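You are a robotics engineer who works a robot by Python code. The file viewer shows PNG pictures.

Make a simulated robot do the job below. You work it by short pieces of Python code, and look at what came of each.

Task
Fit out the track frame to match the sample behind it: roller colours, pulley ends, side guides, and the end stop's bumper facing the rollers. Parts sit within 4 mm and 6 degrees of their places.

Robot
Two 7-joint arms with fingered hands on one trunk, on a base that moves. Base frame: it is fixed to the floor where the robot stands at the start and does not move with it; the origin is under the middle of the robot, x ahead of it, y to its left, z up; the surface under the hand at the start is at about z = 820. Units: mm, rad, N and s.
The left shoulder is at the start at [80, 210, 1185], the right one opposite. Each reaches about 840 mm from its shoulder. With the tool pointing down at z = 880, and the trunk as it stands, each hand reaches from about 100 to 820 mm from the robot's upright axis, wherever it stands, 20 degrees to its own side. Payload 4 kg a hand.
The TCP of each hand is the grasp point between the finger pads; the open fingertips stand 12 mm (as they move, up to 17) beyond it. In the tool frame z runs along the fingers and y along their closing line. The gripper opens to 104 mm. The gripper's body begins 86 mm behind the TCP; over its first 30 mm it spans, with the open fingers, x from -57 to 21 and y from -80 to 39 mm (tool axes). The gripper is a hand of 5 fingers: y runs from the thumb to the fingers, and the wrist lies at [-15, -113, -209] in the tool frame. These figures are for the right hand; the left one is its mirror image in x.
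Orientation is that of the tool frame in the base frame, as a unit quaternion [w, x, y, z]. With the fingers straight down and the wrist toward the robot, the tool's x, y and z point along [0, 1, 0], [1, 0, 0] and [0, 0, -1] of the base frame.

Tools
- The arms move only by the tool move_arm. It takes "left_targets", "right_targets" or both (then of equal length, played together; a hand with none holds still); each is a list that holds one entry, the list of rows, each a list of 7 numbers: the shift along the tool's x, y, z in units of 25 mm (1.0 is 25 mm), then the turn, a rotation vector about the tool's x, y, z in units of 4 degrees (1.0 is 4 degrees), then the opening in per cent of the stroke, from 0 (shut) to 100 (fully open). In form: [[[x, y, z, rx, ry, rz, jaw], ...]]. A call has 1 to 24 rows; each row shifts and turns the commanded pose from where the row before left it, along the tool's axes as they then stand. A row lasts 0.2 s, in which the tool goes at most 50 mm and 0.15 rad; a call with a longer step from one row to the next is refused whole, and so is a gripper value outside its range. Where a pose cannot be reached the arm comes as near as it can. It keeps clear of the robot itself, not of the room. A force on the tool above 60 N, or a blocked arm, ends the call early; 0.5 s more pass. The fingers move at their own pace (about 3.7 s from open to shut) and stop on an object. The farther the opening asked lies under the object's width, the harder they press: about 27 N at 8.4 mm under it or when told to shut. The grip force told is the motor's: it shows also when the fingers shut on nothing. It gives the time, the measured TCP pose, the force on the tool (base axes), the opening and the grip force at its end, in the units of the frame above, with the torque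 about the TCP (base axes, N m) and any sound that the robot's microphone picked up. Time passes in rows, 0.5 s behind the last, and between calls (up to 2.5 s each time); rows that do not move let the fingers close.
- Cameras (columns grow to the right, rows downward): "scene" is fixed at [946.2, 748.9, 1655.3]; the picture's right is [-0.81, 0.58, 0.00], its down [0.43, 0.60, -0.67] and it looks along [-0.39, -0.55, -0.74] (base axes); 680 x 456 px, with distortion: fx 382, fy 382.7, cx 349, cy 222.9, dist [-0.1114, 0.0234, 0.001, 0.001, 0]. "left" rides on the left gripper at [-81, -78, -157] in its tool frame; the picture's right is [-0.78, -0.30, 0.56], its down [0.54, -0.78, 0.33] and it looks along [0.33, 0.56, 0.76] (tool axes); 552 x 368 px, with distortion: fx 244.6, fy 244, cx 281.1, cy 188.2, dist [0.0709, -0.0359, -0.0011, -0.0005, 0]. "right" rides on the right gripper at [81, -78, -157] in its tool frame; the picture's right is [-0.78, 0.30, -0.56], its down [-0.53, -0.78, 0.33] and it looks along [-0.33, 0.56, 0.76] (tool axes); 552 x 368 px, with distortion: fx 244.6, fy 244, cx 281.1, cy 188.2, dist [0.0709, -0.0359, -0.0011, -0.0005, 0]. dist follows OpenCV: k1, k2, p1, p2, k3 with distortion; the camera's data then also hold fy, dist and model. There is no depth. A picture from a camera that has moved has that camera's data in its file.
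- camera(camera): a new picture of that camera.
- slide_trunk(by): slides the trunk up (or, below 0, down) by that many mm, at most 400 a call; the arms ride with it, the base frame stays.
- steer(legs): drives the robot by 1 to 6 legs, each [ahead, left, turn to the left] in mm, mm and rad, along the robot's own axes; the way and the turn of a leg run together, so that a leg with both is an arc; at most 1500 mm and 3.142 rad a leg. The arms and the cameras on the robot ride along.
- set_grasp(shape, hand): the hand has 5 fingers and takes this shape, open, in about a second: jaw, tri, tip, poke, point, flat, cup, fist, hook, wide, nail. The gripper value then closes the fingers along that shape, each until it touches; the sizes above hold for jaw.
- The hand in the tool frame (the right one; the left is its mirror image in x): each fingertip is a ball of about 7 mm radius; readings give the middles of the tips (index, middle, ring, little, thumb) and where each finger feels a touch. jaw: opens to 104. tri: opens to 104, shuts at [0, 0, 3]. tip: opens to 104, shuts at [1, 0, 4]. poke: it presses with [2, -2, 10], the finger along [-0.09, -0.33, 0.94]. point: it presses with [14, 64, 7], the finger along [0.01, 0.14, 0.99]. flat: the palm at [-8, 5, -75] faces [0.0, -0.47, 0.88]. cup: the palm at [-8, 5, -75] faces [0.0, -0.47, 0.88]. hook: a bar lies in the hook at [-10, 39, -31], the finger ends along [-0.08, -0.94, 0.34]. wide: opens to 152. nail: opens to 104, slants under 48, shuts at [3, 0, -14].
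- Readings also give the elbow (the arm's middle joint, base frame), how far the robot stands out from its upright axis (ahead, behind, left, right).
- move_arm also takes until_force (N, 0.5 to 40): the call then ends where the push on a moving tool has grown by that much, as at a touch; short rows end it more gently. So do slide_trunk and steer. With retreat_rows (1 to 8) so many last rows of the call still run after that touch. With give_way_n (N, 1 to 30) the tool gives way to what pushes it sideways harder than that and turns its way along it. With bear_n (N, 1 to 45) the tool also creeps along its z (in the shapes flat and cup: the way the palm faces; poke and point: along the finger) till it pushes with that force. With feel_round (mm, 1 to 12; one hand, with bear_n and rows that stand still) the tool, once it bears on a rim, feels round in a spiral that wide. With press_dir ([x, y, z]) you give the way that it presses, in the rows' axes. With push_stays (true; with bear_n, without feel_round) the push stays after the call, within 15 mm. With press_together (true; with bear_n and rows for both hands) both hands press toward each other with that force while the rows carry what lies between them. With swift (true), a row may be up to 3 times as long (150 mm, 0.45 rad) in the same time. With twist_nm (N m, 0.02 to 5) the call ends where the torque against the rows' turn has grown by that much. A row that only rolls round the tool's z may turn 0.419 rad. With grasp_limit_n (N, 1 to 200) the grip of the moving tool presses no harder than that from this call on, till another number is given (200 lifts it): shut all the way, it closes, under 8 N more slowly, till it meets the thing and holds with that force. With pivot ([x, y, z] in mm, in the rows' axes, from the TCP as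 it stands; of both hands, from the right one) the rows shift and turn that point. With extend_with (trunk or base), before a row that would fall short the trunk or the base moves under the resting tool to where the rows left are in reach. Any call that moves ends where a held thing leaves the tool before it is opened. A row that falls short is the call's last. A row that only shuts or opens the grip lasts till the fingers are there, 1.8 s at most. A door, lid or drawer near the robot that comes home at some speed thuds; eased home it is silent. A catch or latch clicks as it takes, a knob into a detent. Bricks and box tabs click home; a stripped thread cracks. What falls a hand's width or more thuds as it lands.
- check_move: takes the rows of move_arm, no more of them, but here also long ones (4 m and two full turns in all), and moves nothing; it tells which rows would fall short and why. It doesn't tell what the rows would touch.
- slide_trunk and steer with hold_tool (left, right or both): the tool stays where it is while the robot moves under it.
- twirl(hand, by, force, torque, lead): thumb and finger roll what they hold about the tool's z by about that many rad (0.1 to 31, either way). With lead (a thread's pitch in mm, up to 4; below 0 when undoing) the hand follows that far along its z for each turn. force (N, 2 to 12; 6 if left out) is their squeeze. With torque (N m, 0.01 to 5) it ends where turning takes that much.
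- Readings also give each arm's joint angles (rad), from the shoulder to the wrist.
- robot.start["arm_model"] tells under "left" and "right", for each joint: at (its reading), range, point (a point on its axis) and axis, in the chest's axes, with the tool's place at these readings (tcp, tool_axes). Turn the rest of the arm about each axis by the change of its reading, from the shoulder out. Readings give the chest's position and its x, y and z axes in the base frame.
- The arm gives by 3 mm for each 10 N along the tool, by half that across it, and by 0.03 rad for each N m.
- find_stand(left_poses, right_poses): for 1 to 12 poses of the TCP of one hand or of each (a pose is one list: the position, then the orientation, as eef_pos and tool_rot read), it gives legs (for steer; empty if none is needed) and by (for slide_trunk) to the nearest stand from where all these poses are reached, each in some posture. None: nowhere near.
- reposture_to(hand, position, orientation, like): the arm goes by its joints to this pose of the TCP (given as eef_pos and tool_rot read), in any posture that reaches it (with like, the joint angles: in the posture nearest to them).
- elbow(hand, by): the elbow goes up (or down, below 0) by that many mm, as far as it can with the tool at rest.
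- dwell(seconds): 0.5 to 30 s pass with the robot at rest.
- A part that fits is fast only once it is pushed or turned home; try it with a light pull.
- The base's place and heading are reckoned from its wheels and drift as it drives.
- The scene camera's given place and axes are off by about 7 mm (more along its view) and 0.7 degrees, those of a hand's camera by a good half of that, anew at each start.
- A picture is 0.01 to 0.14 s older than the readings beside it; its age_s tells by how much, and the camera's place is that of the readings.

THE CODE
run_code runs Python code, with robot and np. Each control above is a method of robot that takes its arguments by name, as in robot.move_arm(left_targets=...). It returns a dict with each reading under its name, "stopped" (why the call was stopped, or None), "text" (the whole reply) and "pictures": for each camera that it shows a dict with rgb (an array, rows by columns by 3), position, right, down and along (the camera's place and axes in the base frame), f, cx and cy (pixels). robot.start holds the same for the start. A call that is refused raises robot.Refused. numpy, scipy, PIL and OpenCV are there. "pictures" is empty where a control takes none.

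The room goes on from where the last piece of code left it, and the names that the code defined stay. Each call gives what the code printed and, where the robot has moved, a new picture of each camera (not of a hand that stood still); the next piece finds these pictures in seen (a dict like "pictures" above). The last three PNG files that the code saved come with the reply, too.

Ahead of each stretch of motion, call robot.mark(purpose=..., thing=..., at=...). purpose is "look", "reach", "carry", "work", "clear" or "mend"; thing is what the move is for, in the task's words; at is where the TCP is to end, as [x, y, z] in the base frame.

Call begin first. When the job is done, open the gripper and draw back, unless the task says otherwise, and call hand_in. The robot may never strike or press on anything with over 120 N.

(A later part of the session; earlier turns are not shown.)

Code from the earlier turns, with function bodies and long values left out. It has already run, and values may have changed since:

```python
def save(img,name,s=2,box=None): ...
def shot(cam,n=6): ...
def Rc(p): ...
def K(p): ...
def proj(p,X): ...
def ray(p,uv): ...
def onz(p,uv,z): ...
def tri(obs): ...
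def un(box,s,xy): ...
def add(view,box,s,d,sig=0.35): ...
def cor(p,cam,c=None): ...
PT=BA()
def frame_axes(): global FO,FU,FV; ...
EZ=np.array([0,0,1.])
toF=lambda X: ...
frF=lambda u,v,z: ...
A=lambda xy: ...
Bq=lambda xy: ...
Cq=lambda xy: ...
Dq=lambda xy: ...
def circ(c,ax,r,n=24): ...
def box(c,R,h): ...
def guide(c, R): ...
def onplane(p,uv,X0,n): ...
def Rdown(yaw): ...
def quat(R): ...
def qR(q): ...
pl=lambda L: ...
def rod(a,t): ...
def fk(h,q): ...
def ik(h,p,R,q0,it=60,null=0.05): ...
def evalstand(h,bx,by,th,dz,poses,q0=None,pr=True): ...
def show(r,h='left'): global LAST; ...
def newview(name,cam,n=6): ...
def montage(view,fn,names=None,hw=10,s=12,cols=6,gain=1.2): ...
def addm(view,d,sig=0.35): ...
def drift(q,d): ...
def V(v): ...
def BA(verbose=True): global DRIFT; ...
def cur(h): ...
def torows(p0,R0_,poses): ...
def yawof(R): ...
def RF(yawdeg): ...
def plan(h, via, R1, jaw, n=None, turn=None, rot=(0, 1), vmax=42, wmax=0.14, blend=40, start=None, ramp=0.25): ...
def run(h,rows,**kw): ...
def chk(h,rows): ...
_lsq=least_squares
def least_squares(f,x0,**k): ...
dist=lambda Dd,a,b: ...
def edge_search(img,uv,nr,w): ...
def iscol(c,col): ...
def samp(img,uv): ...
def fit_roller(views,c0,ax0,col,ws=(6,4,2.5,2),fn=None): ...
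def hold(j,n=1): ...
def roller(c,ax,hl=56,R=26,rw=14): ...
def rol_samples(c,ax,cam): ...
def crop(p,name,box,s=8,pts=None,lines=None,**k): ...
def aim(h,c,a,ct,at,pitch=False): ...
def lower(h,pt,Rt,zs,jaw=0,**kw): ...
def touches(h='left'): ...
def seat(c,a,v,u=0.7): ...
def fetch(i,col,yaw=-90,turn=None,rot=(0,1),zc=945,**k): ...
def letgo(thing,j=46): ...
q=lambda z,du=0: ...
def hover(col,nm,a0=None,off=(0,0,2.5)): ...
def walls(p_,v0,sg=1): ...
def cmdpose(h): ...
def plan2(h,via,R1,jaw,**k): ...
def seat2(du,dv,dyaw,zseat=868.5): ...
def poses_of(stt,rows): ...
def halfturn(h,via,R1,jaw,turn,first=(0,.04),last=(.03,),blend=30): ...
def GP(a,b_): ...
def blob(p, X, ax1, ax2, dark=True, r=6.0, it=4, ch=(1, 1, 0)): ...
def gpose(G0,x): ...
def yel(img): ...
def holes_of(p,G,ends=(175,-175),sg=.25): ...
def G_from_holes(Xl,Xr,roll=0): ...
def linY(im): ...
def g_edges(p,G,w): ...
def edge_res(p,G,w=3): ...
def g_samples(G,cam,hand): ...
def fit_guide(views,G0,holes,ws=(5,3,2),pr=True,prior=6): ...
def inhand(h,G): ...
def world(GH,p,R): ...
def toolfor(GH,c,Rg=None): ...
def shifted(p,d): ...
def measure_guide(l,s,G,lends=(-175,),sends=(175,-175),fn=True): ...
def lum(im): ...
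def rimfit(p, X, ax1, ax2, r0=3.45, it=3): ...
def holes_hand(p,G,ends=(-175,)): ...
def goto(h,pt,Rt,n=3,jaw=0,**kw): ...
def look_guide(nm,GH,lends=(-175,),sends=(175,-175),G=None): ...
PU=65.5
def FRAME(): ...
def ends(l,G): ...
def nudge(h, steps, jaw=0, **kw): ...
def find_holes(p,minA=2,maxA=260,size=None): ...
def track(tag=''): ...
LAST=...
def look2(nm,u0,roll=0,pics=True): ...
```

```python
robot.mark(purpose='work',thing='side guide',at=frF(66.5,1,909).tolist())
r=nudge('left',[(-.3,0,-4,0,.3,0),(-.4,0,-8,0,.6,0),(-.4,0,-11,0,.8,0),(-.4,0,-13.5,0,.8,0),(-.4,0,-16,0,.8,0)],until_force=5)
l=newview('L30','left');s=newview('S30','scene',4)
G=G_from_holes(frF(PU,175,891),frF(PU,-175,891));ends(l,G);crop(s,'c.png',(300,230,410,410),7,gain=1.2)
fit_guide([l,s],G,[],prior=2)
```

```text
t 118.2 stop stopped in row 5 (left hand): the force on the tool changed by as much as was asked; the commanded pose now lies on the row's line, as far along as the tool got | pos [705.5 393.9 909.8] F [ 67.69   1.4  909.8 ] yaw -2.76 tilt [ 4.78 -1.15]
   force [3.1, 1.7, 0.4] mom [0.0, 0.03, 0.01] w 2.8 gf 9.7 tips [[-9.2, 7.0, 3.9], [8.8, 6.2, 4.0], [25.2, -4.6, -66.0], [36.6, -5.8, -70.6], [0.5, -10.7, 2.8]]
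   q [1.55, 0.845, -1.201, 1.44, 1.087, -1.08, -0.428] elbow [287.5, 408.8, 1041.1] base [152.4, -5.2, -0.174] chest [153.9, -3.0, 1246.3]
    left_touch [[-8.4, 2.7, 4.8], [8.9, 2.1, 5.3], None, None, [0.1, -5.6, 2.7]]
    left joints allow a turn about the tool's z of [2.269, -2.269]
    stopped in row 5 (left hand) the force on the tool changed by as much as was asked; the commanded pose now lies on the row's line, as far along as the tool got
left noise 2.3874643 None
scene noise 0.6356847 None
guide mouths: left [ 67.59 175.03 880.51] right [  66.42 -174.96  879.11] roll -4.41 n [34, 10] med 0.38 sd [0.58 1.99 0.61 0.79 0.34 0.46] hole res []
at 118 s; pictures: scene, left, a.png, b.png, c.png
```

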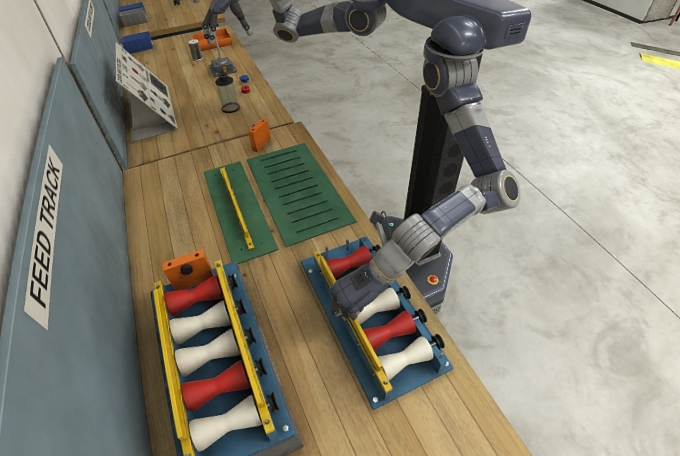

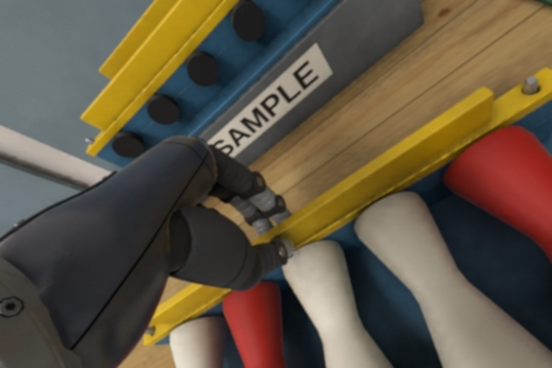

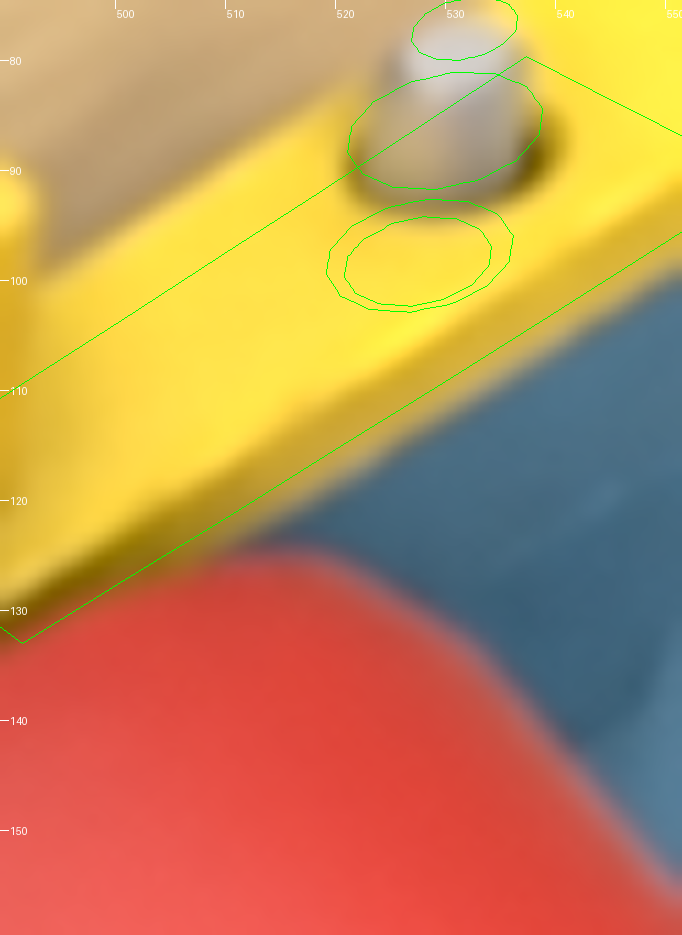

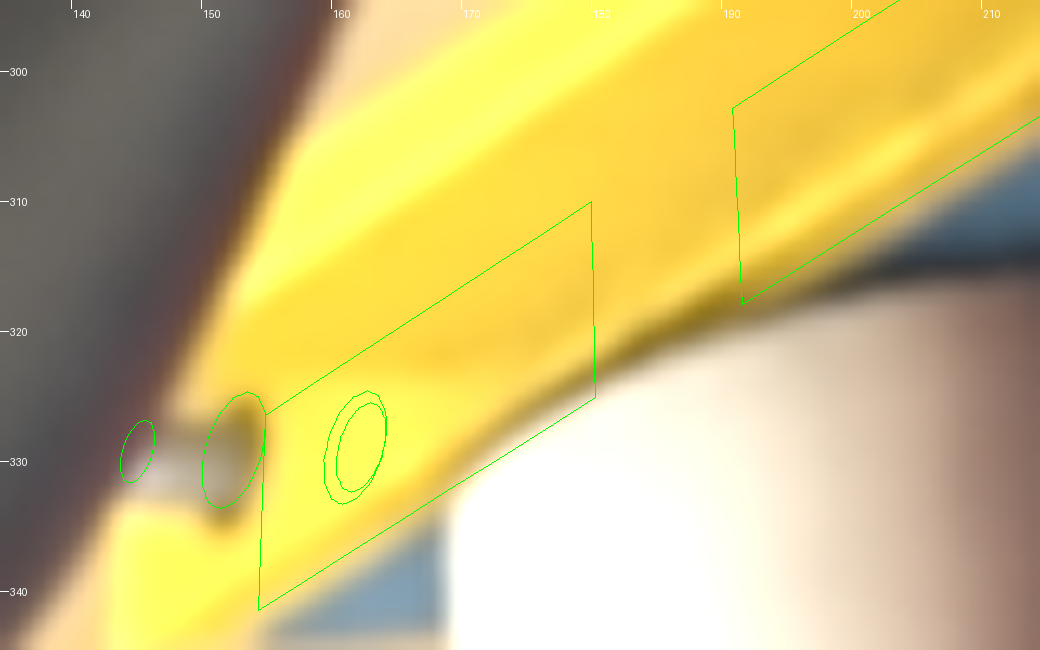

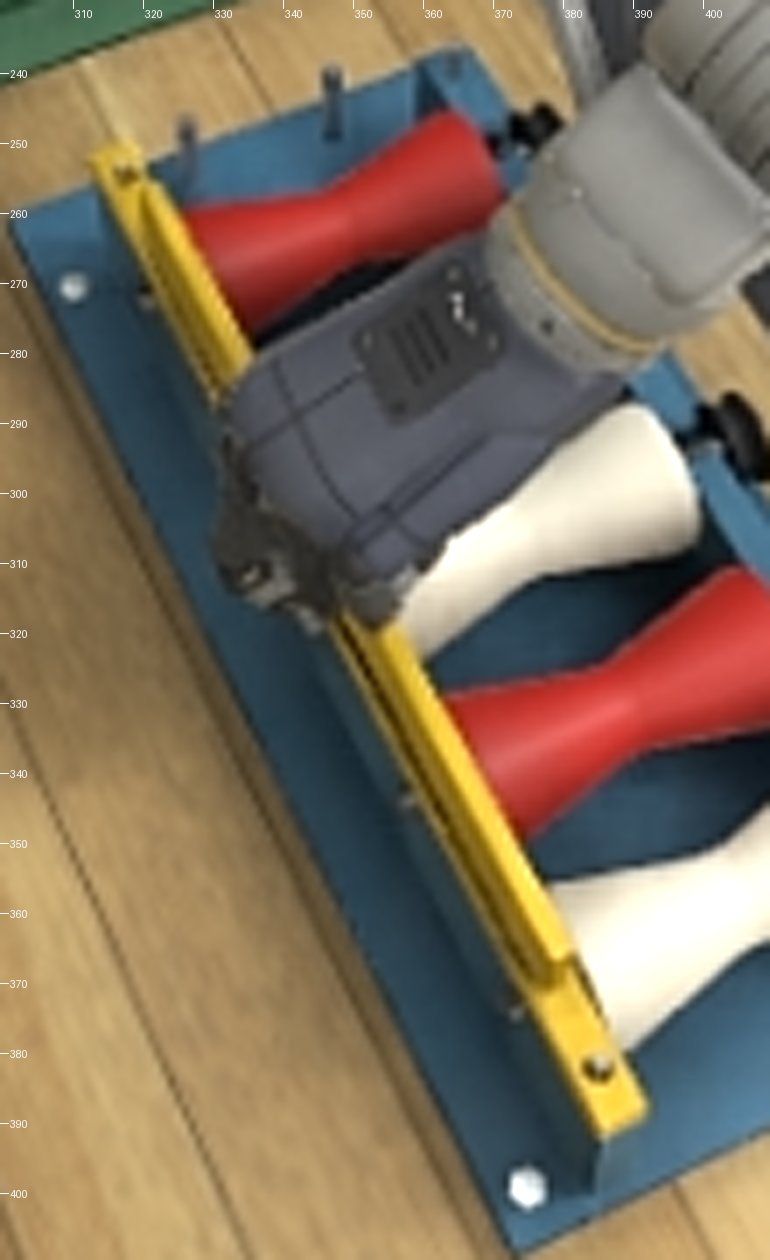

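```python
letgo('side guide',24)
g=(PT['g2_l']+PT['g2_r'])/2;g[2]=854.5;g+=FU*1.2;p,R=cur('left')
robot.mark(purpose='reach',thing='side guide',at=g.tolist())
rows=plan2('left',[[p[0],p[1],965],[g[0],g[1],935],g],RF(0),24,vmax=42,blend=25,rot=(.1,.8))
r=run('left',rows)
l=newview('L31','left');s=newview('S31','scene',4);cmdpose('left')
G0=GP('g2_l','g2_r');Ga=fit_guide([l,s],G0,holes_hand(l,G0,(175,-175))+holes_of(s,G0,(175,)))
```

```text
t 119.7 stop None | pos [704.7 394.8 908.6] F [ 66.74   2.14 908.6 ] yaw -2.76 tilt [ 4.78 -1.15]
   force [-0.9, 0.1, -0.2] mom [0.01, 0.02, 0.02] w 25.7 gf 0.0 tips [[-9.6, 20.1, 4.6], [8.9, 19.7, 4.5], [25.0, -4.9, -57.5], [36.7, -8.7, -62.4], [0.7, -20.5, 2.2]]
   q [1.55, 0.843, -1.201, 1.438, 1.089, -1.08, -0.431] elbow [287.5, 408.8, 1041.1] base [152.3, -5.2, -0.174] chest [153.6, -3.1, 1246.4]
    left_mean force [0.55, 0.17, 0.3]
    right_mean force [0.2, 0.16, 0.12]
    left joints allow a turn about the tool's z of [2.269, -2.269]
cmd-meas F [-0.16 -1.43 -0.53] rot [-0.02  0.21 -0.16] rs 0.98
18 every row is in reach
end offset [ 0.77 -0.23  0.58]
t 124.4 stop None | pos [ 752.7 -130.3  853.4] F [ 207.   -506.15  853.4 ] yaw -0.10 tilt [-0.06 -0.25]
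   force [0.4, 0.2, 0.6] mom [-0.01, 0.01, -0.02] w 25.7 gf 0.0 tips [[-9.6, 20.1, 4.6], [8.9, 19.7, 4.5], [25.2, -6.4, -55.4], [36.2, -8.5, -62.2], [0.7, -20.5, 2.2]]
   q [0.038, 0.965, -1.22, 1.014, 0.346, -1.119, 1.021] elbow [509.2, 178.6, 1070.3] base [152.4, -5.2, -0.174] chest [153.8, -4.6, 1245.4]
    left joints allow a turn about the tool's z of [1.571, -1.047]
left noise 3.1225572 None
scene noise 0.63597965 None
cmd-meas F [ 2.07 -0.8   0.66] rot [ 0.06 -0.15  0.28] rs 0.90
  hole 175 [151.07 314.47] d 7.2
  hole -175 [539.56  87.92] d 7.5
  hole 175 [249.65 243.54] d 5.8
guide mouths: left [ 209.71 -330.56  827.01] right [ 205.35 -680.51  831.24] roll -2.06 n [58, 21] med 0.32 sd [0.16 0.72 0.5  0.93 0.19 0.42] hole res [[0.1, 2.7], [0.2, 0.2], [-0.3, 0.5]]
at 124 s; pictures: scene, left
```

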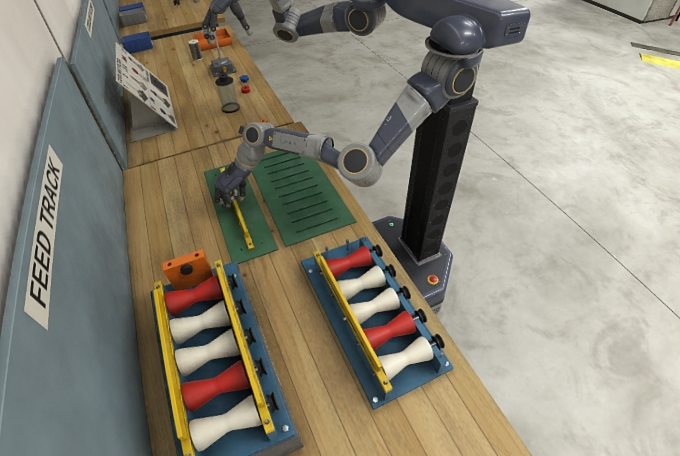

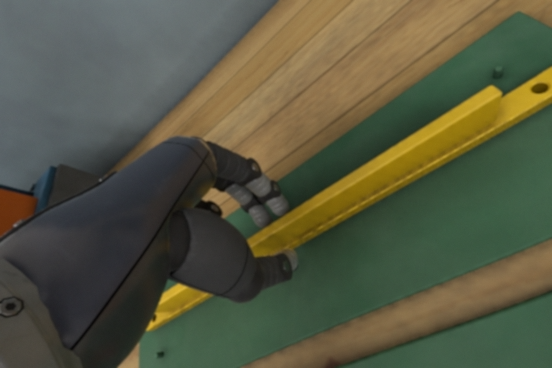

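```python
r=run('left',hold(0,2),grasp_limit_n=10)
l=newview('L32','left');s=newview('S32','scene',4);cmdpose('left')
print(find_holes(l),[h for h in find_holes(s,minA=1) if 230<h[0]<280])
```

```text
t 126.3 stop None | pos [ 753.  -129.3  853.1] F [ 207.12 -505.11  853.1 ] yaw -0.10 tilt [-0.06 -0.25]
   force [0.8, -0.5, -0.1] mom [-0.02, -0.06, -0.03] w 5.5 gf 10.3 tips [[-8.0, 7.6, 3.6], [9.1, 8.7, 4.1], [25.2, -7.1, -62.1], [35.6, -8.7, -67.0], [0.5, -9.4, 2.9]]
   q [0.038, 0.965, -1.22, 1.012, 0.346, -1.117, 1.019] elbow [509.2, 178.6, 1070.3] base [152.4, -5.2, -0.174] chest [153.9, -4.6, 1245.4]
    left_mean force [-0.18, 0.06, 0.38]
    left_touch [[-8.0, 2.7, 2.8], [8.5, 2.6, 4.0], None, None, [0.1, -4.6, 3.4]]
    right_mean force [-0.12, 0.12, 0.01]
    left joints allow a turn about the tool's z of [1.571, -1.047]
left noise 2.6570716 None
scene noise 0.635748 None
cmd-meas F [ 1.93 -1.88  1.13] rot [0.   0.08 0.16] rs 0.84
[(np.float64(541.81), np.float64(88.86), 219)] [(np.float64(266.19), np.float64(421.27), 18)]
at 126 s; pictures: scene, left
```

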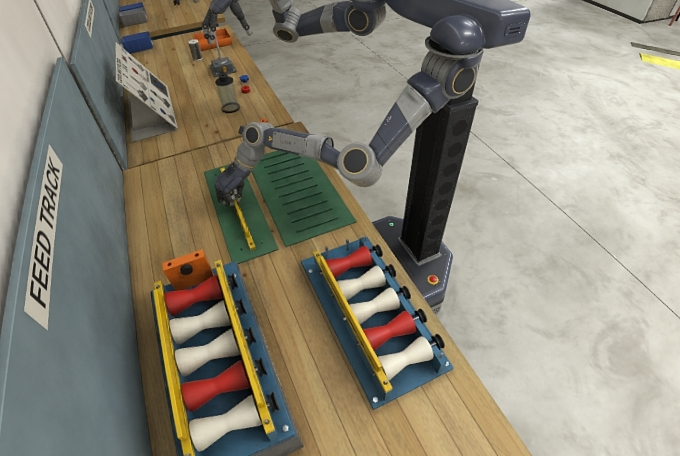

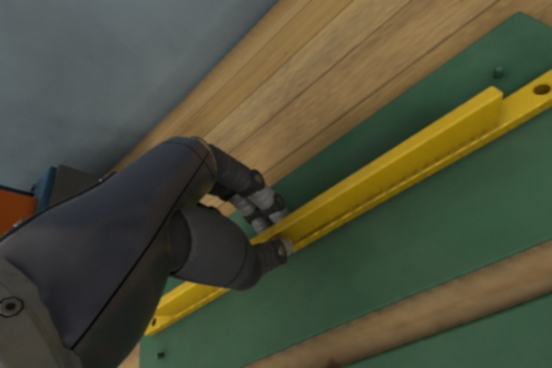

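```python
robot.mark(purpose='carry',thing='side guide',at=frF(-65.5,0,908).tolist())
pt=frF(-PU-.3,1.3,937)
rows=plan2('left',[cur('left')[0]+EZ*122,[pt[0],pt[1],975],pt],RF(0),0,vmax=34,blend=30,rot=(.12,.8))
r=run('left',rows)
G=look2('33',-PU)
```

```text
cmd-meas F [ 1.93 -1.88  1.13] rot [0.   0.08 0.16] rs 0.84
23 every row is in reach
end offset [-0.57 -0.25  1.1 ]
t 132.0 stop None | pos [574.1 417.2 939.3] F [-65.76   1.05 939.3 ] yaw -0.18 tilt [-0.03  0.32]
   force [0.0, 0.6, -1.3] mom [0.01, 0.0, -0.02] w 3.8 gf 10.7 tips [[-9.5, 7.3, 3.8], [8.8, 6.7, 3.7], [25.1, -4.7, -66.3], [36.7, -4.2, -71.4], [-0.6, -10.6, 2.7]]
   q [1.777, 0.538, -0.892, 1.794, 0.881, -1.578, -0.606] elbow [242.1, 332.3, 981.5] base [152.4, -5.2, -0.174] chest [151.8, -4.1, 1246.4]
    left_touch [[-9.5, 3.0, 3.7], [8.0, 1.8, 3.5], None, None, [0.4, -5.5, 3.1]]
    left joints allow a turn about the tool's z of [2.967, -1.745]
left noise 3.542272 None
scene noise 0.6355082 None
cmd-meas F [ 0.64  1.17 -2.59] rot [ 0.02 -0.38  0.34] rs 0.72
  hole 175 [153.79 328.39] d 5.4
  hole -175 [533.45  84.91] d 7.5
  hole 175 [447.94 345.93] d 5.3
  hole -175 [363.27 231.24] d 5.3
guide mouths: left [-73.85 175.98 914.53] right [ -60.75 -173.75  909.8 ] roll 2.36 n [59, 29] med 0.12 sd [0.14 0.3  0.26 0.37 0.17 0.18] hole res [[-0.5, 0.4], [0.0, -0.3], [-0.1, 0.2]]
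    hand 175 [-73.79 175.13 914.53]
    hand -175 [ -60.89 -173.62  909.8 ]
    scene -175 [ -61.27 -174.08  909.8 ]
at 132 s; pictures: scene, left, a.png, b.png, c.png
```

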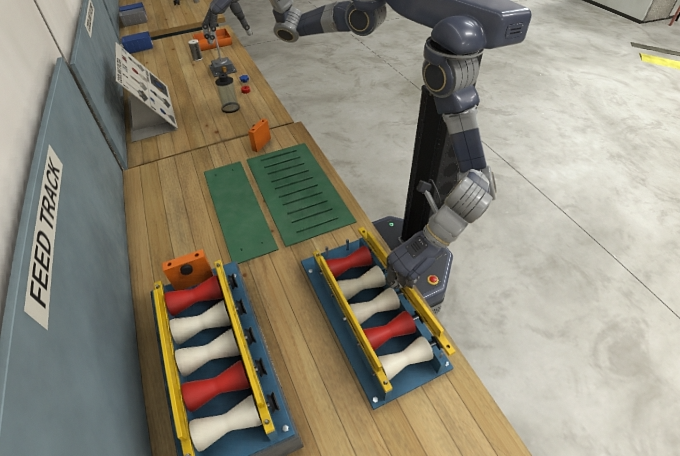

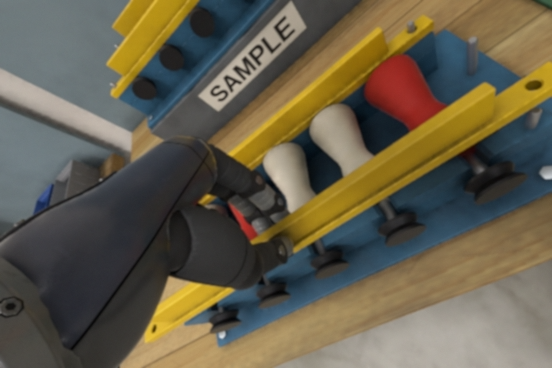

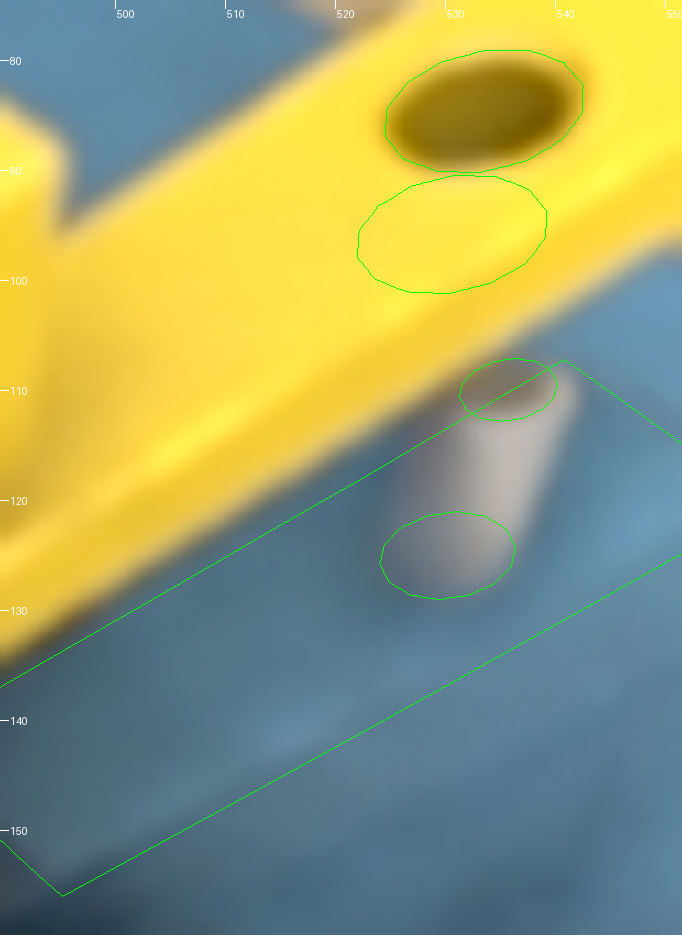

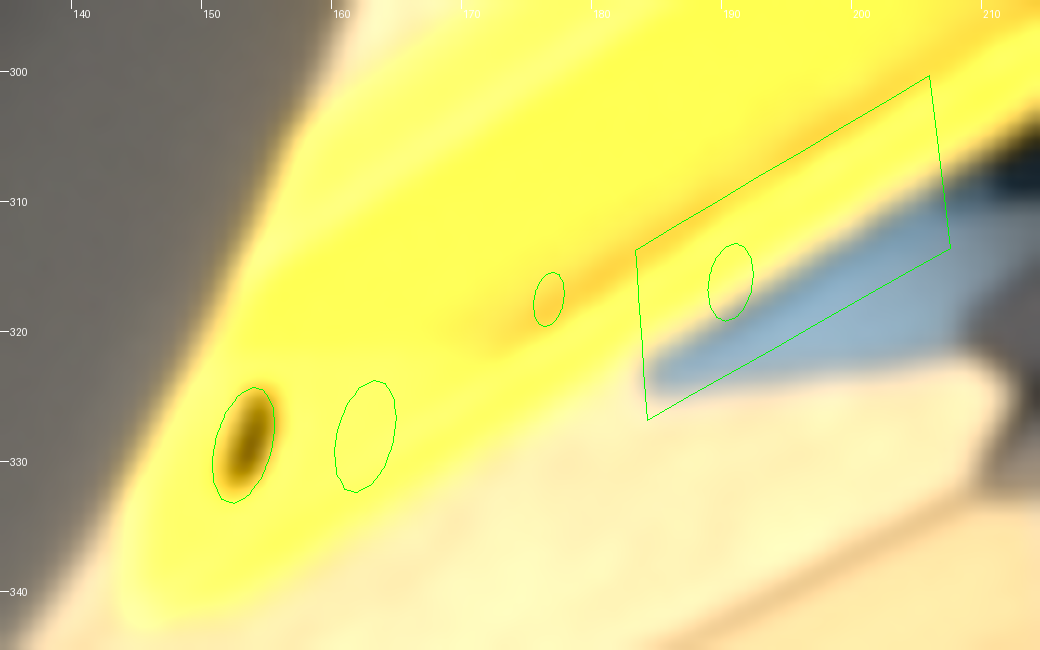

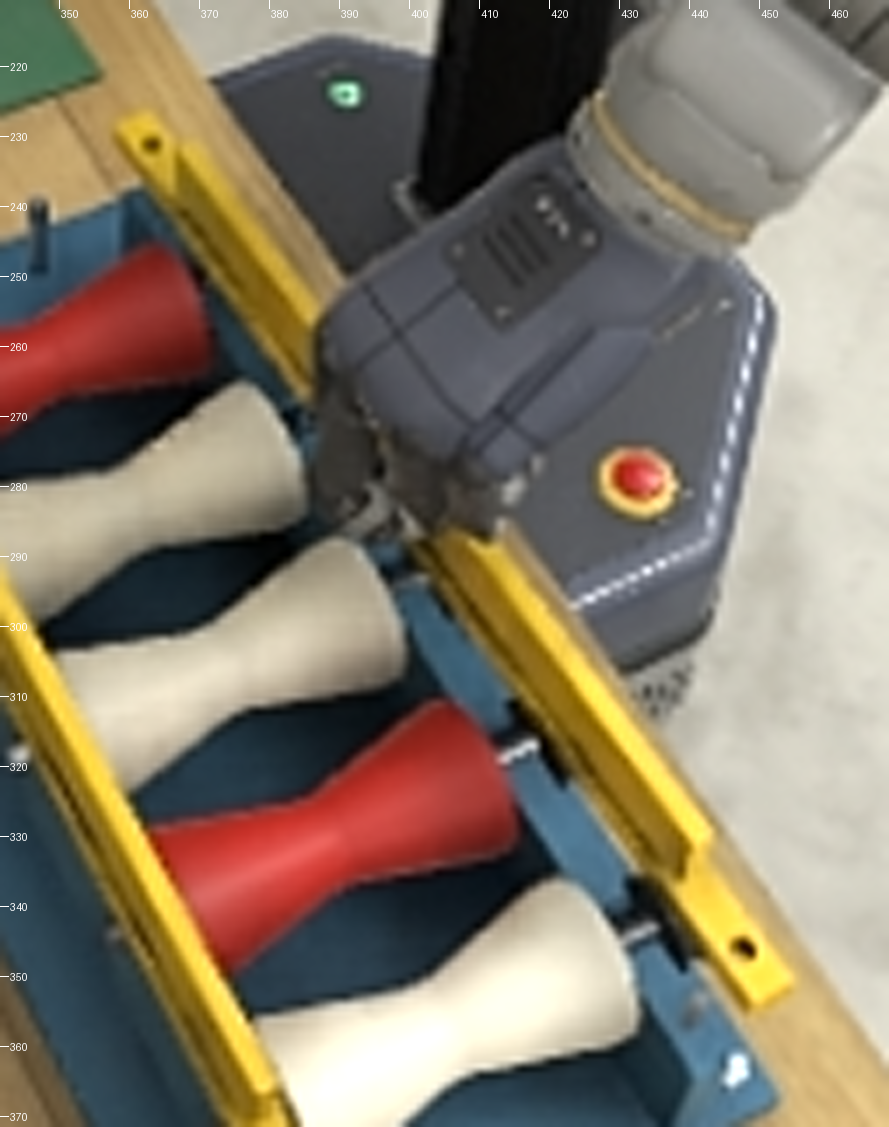

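```python
print(toF(onz(V('S33'),(447.94,345.93),924.5)-10*G[1][2]))
T=np.array([1.4,-1.5,-6.5,0,-2.0,-2.35])
r=nudge('left',[T*f for f in (.25,.6,.85,1)])
G=look2('34',-PU)
print([toF(onz(V('S34'),h[2],(G[0]+G[1][1]*h[1]+G[1][2]*12)[2])) for h in holes_of(V('S34'),G)])
```

```text
[-76.02 175.   914.51]
t 133.3 stop None | pos [576.9 415.4 931.8] F [-62.69  -0.23 931.8 ] yaw -2.46 tilt [2.1  0.14]
   force [0.4, -0.6, -1.3] mom [0.0, -0.03, -0.01] w 3.8 gf 9.8 tips [[-9.5, 7.3, 3.8], [8.8, 6.7, 3.7], [25.1, -4.7, -66.3], [36.7, -4.2, -71.4], [-0.6, -10.6, 2.7]]
   q [1.695, 0.456, -0.742, 1.78, 0.853, -1.609, -0.728] elbow [257.4, 311.2, 970.6] base [152.4, -5.2, -0.174] chest [152.0, -4.2, 1245.9]
    left_touch [[-8.9, 2.6, 4.2], [8.7, 1.4, 3.1], None, None, [0.0, -5.0, 3.2]]
    left joints allow a turn about the tool's z of [2.793, -1.92]
left noise 6.021238 None
scene noise 0.63594407 None
cmd-meas F [-0.89  0.87 -1.35] rot [ 0.08 -0.34  0.29] rs 0.78
  hole 175 [153.99 329.12] d 5.4
  hole -175 [532.41  84.08] d 7.5
  hole 175 [442.76 348.5 ] d 5.5
  hole -175 [364.14 231.54] d 5.7
guide mouths: left [-66.54 172.28 905.61] right [ -65.65 -177.7   902.  ] roll 0.66 n [57, 29] med 0.11 sd [0.12 0.22 0.19 0.25 0.17 0.14] hole res [[-0.2, 0.0], [0.1, -0.0], [-0.2, 0.1], [0.0, 0.1]]
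    hand 175 [-66.65 171.96 905.61]
    hand -175 [ -65.66 -177.66  902.  ]
    scene 175 [-66.99 172.33 905.61]
    scene -175 [ -65.77 -178.19  902.  ]
  hole 175 [442.76 348.5 ] d 5.5
  hole -175 [364.14 231.54] d 5.7
[array([-66.87, 172.22, 915.61]), array([ -65.66, -178.3 ,  912.  ])]
at 133 s; pictures: scene, left, a.png, b.png, c.png
```

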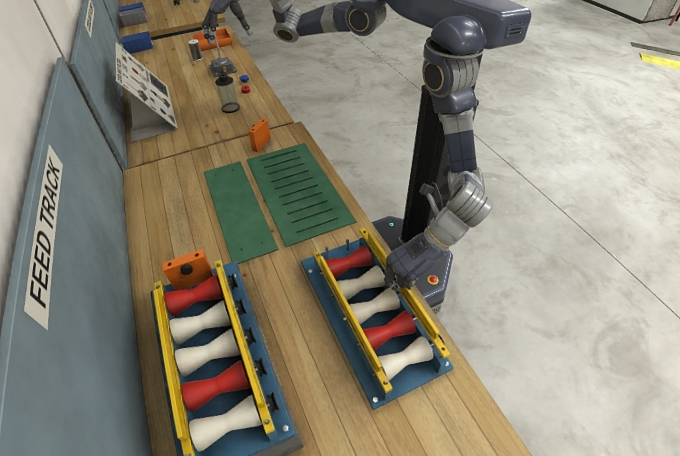

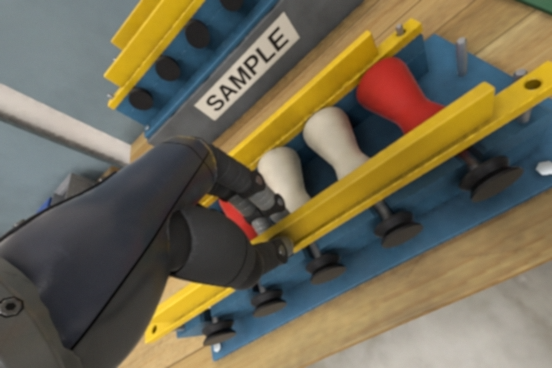

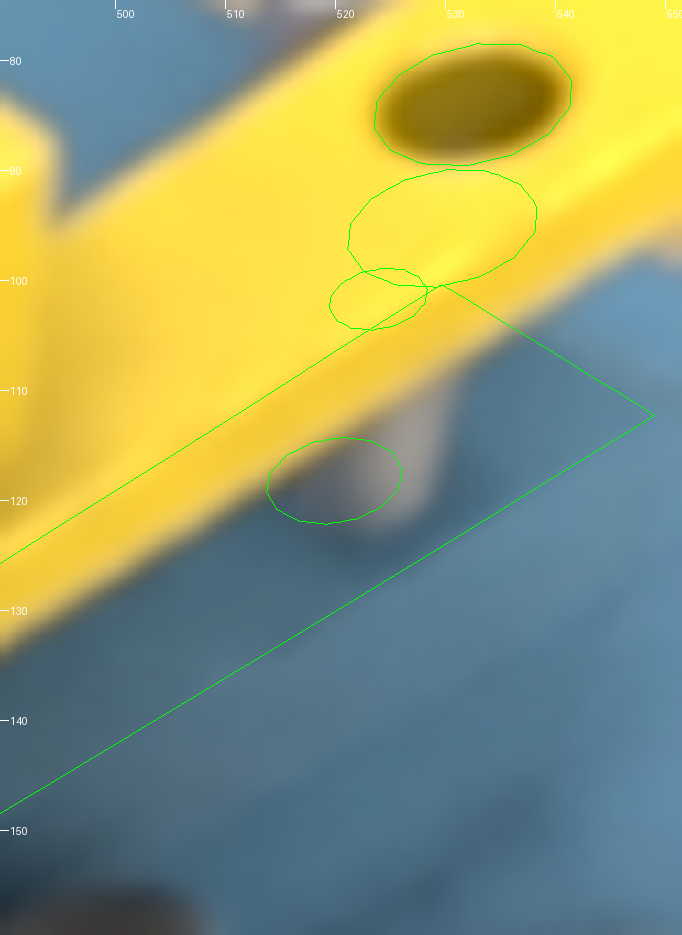

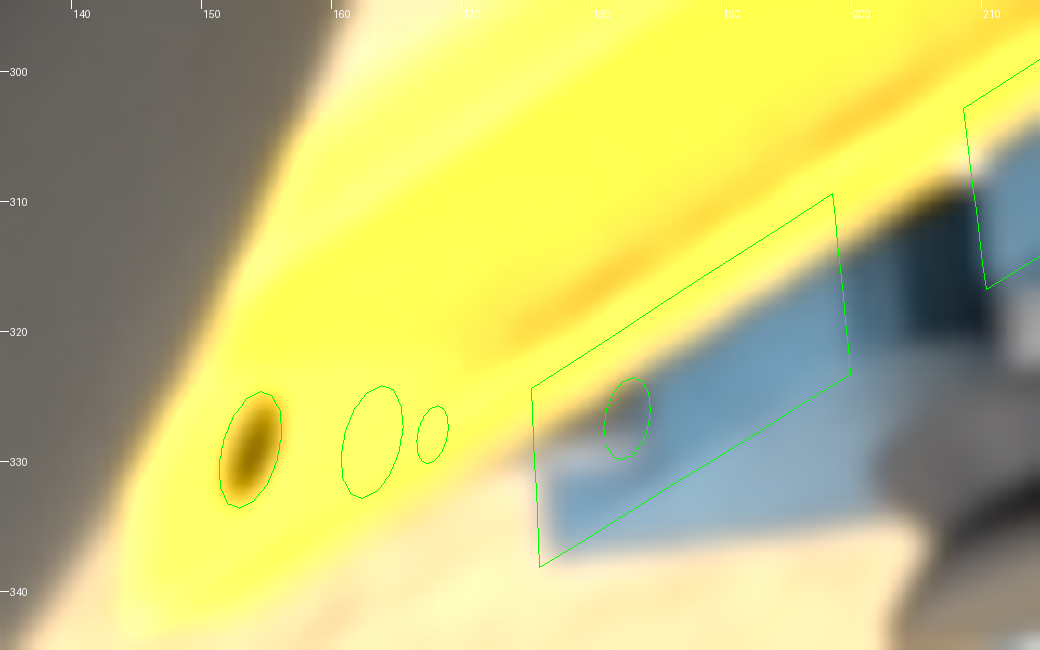

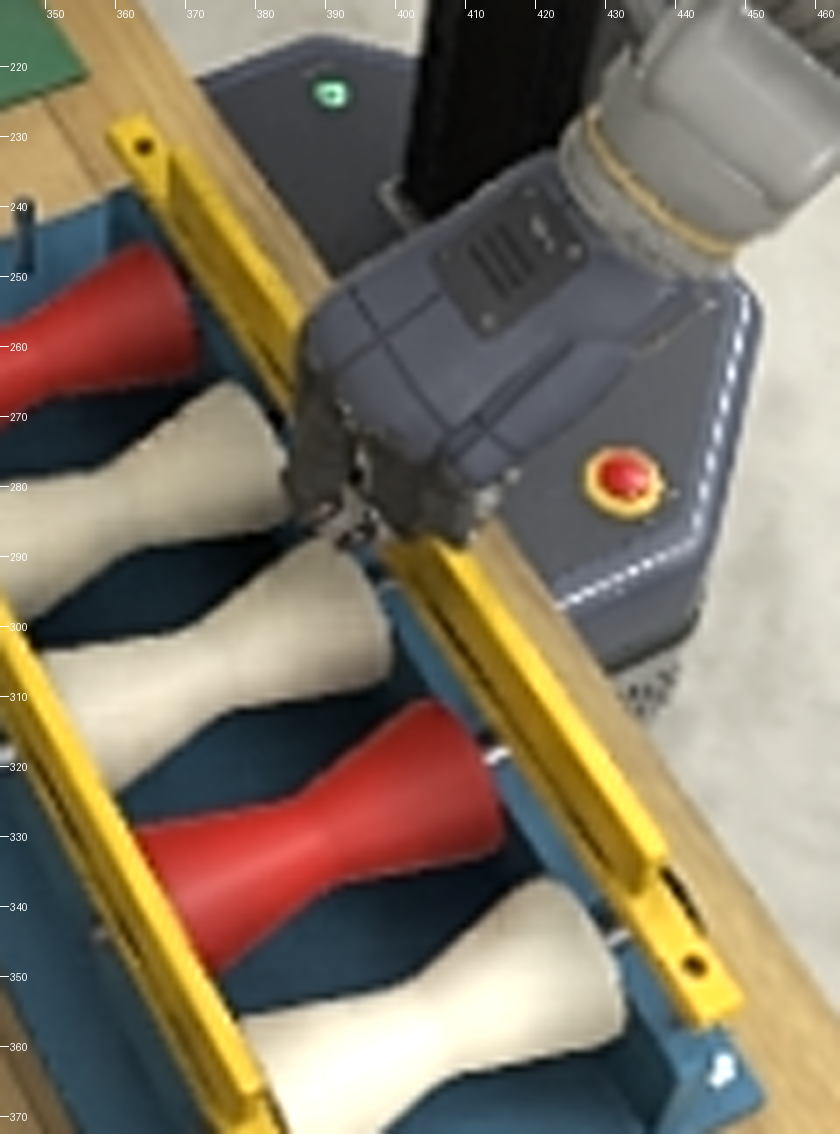

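```python
r=nudge('left',[(.7,1.5,-.5,0,0,-.3),(.9,1.9,-2,0,0,-.35),(.9,1.9,-4.5,0,0,-.35),(.9,1.9,-7.5,0,0,-.35),(.9,1.9,-10.5,0,0,-.35)],until_force=3)
G=look2('35',-PU)
```

```text
t 134.8 stop None | pos [578.8 417.6 921.6] F [-61.21   2.27 921.6 ] yaw -2.39 tilt [2.09 0.31]
   force [0.5, -2.3, 0.8] mom [-0.01, 0.05, -0.02] w 3.0 gf 10.1 tips [[-9.5, 7.3, 3.8], [8.8, 6.7, 3.7], [25.6, -4.7, -65.5], [36.7, -4.2, -71.4], [0.3, -10.5, 2.6]]
   q [1.592, 0.408, -0.606, 1.756, 0.798, -1.627, -0.789] elbow [268.2, 295.7, 964.0] base [152.4, -5.2, -0.174] chest [153.5, -4.7, 1245.1]
    left_touch [[-9.0, 2.9, 4.3], [9.0, 1.7, 2.9], None, None, [-0.3, -4.3, 3.4]]
    left joints allow a turn about the tool's z of [2.793, -2.094]
left noise 3.0085292 None
scene noise 0.63565755 None
cmd-meas F [-1.49  0.15 -1.54] rot [-0.09 -0.17 -0.25] rs 0.85
  hole 175 [151.4  325.84] d 5.5
  hole -175 [535.21  89.85] d 7.7
  hole 175 [440.97 352.27] d 5.5
  hole -175 [365.07 235.12] d 5.8
guide mouths: left [-61.85 175.57 898.83] right [ -66.89 -174.28  890.08] roll 0.20 n [54, 30] med 0.11 sd [0.12 0.21 0.2  0.26 0.17 0.13] hole res [[0.1, 0.0], [0.1, 0.1], [-0.1, -0.0], [0.0, 0.3]]
    hand 175 [-61.74 175.8  898.83]
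    hand -175 [ -66.83 -174.31  890.08]
    scene 175 [-61.9  175.68 898.83]
    scene -175 [ -67.33 -175.28  890.08]
at 135 s; pictures: scene, left, a.png, b.png, c.png
```

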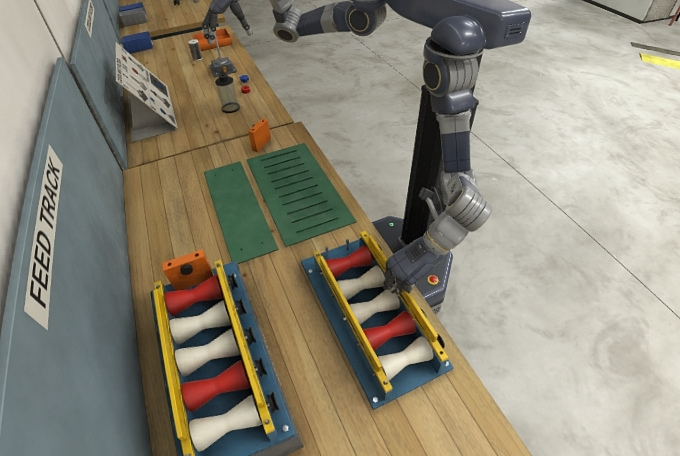

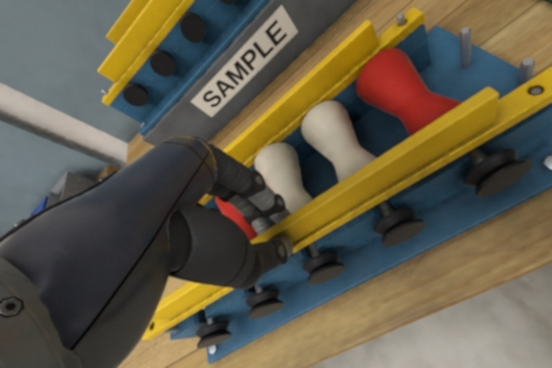

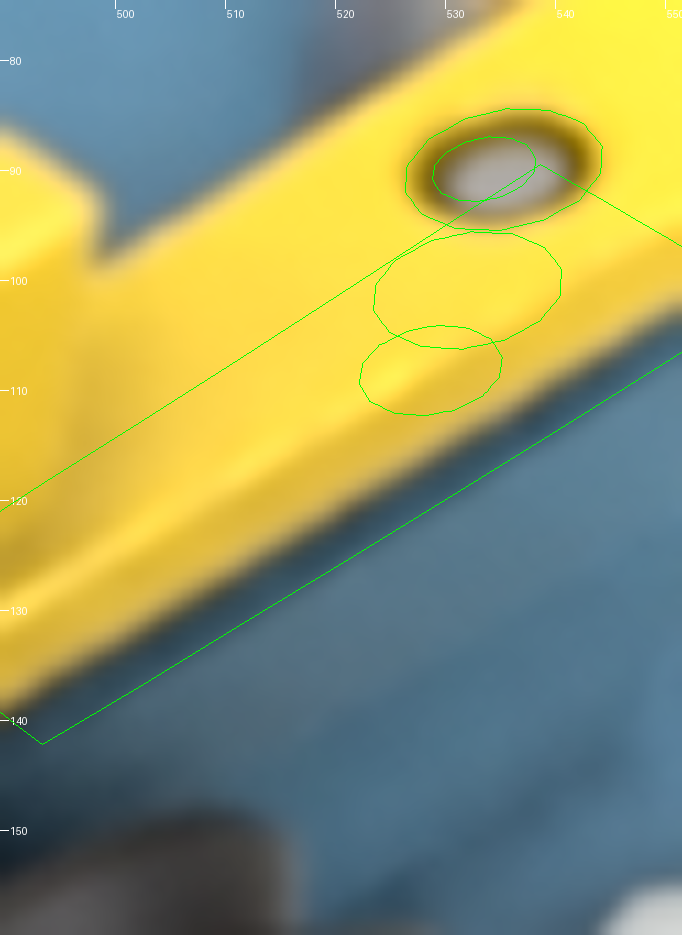

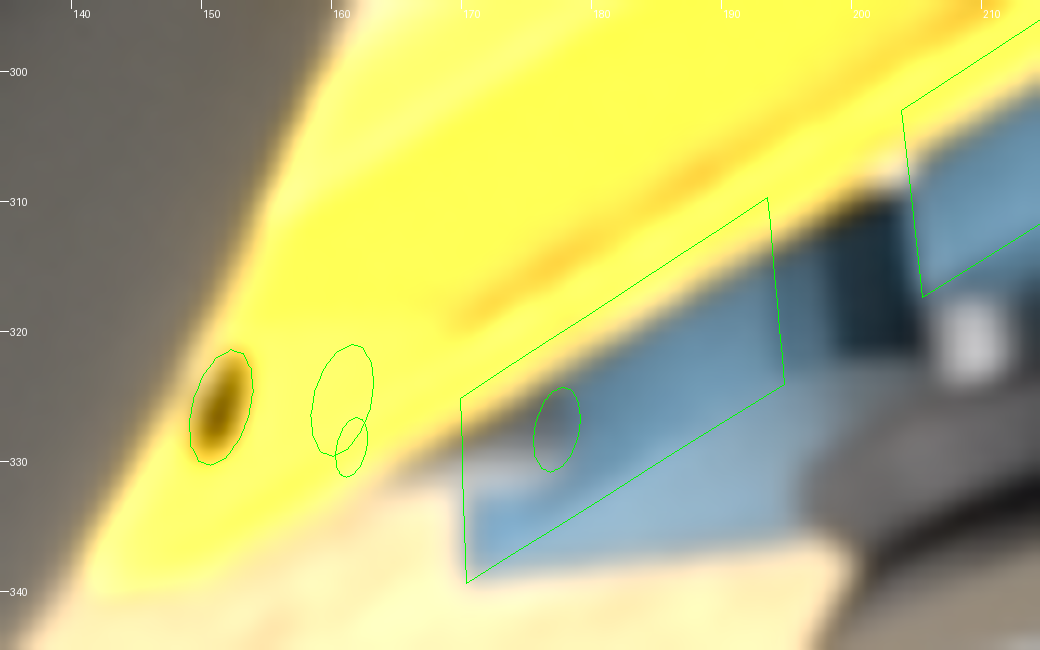

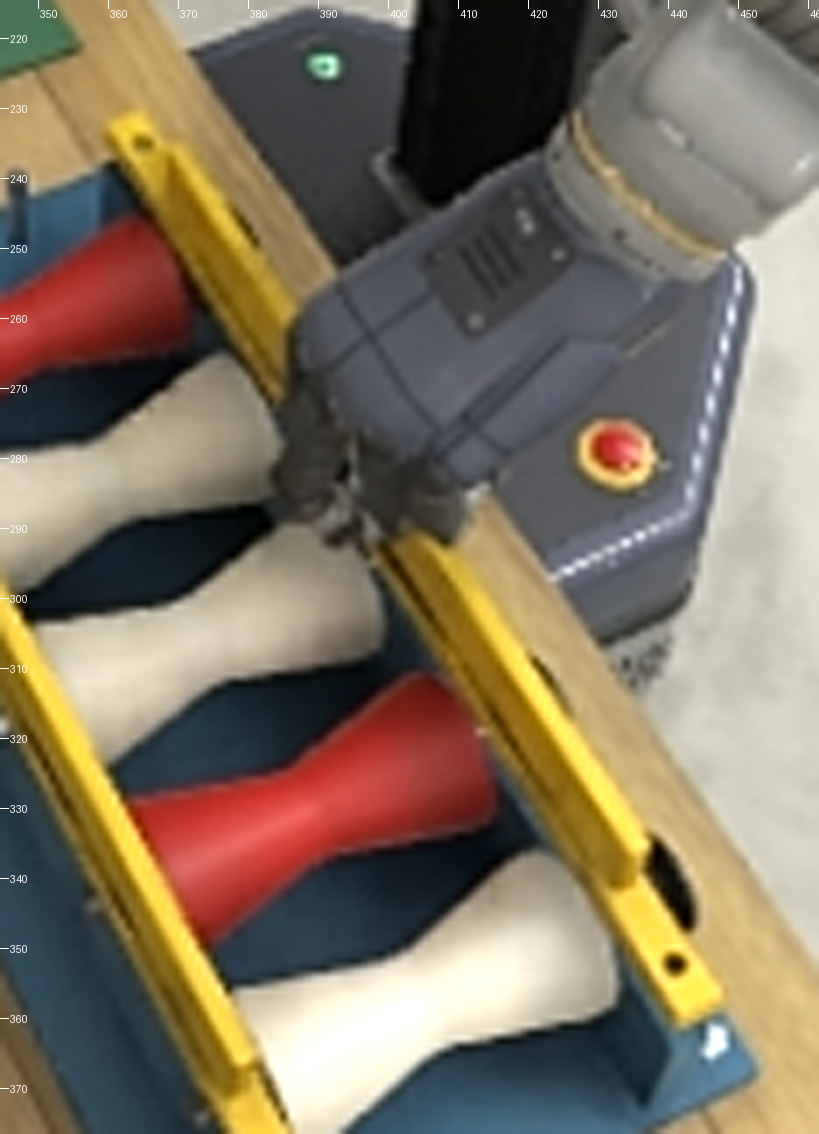

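```python
r=nudge('left',[(-.7,-.4,0,0,0,.25),(-1.3,-.7,-.3,0,0,.5),(-1.6,-.7,-1.5,0,0,.6)])
G=look2('36',-PU)
```

```text
t 135.8 stop None | pos [575.4 418.  920. ] F [-64.63   2.07 920.  ] yaw -1.82 tilt [1.78 0.13]
   force [-0.6, -0.6, -1.6] mom [-0.03, 0.0, 0.02] w 3.0 gf 10.1 tips [[-9.5, 7.3, 3.8], [8.8, 6.7, 3.7], [25.6, -4.7, -65.5], [36.7, -4.2, -71.4], [0.3, -10.5, 2.6]]
   q [1.599, 0.394, -0.606, 1.765, 0.787, -1.625, -0.789] elbow [265.6, 289.8, 964.5] base [152.4, -5.1, -0.174] chest [153.7, -4.2, 1245.1]
    left_touch [[-9.0, 3.2, 3.7], [8.7, 2.0, 3.4], None, None, [0.0, -5.6, 3.4]]
    left joints allow a turn about the tool's z of [2.793, -2.094]
left noise 3.8862708 None
scene noise 0.6360648 None
cmd-meas F [ 0.37 -0.22 -1.52] rot [ 0.2  -0.54 -0.25] rs 0.94
  hole 175 [154.2  325.89] d 5.5
  hole -175 [536.11  86.89] d 7.7
  hole 175 [442.19 351.98] d 5.5
  hole -175 [365.16 234.93] d 5.4
guide mouths: left [-66.81 174.06 893.48] right [ -67.63 -175.92  890.48] roll 0.38 n [55, 30] med 0.10 sd [0.12 0.24 0.21 0.29 0.18 0.15] hole res [[0.2, -0.1], [-0.2, 0.2], [-0.1, -0.2], [-0.1, -0.1]]
    hand 175 [-66.77 174.42 893.48]
    hand -175 [ -67.58 -176.05  890.48]
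    scene 175 [-66.72 174.61 893.48]
    scene -175 [ -67.69 -175.6   890.48]
at 136 s; pictures: scene, a.png, b.png, c.png
```

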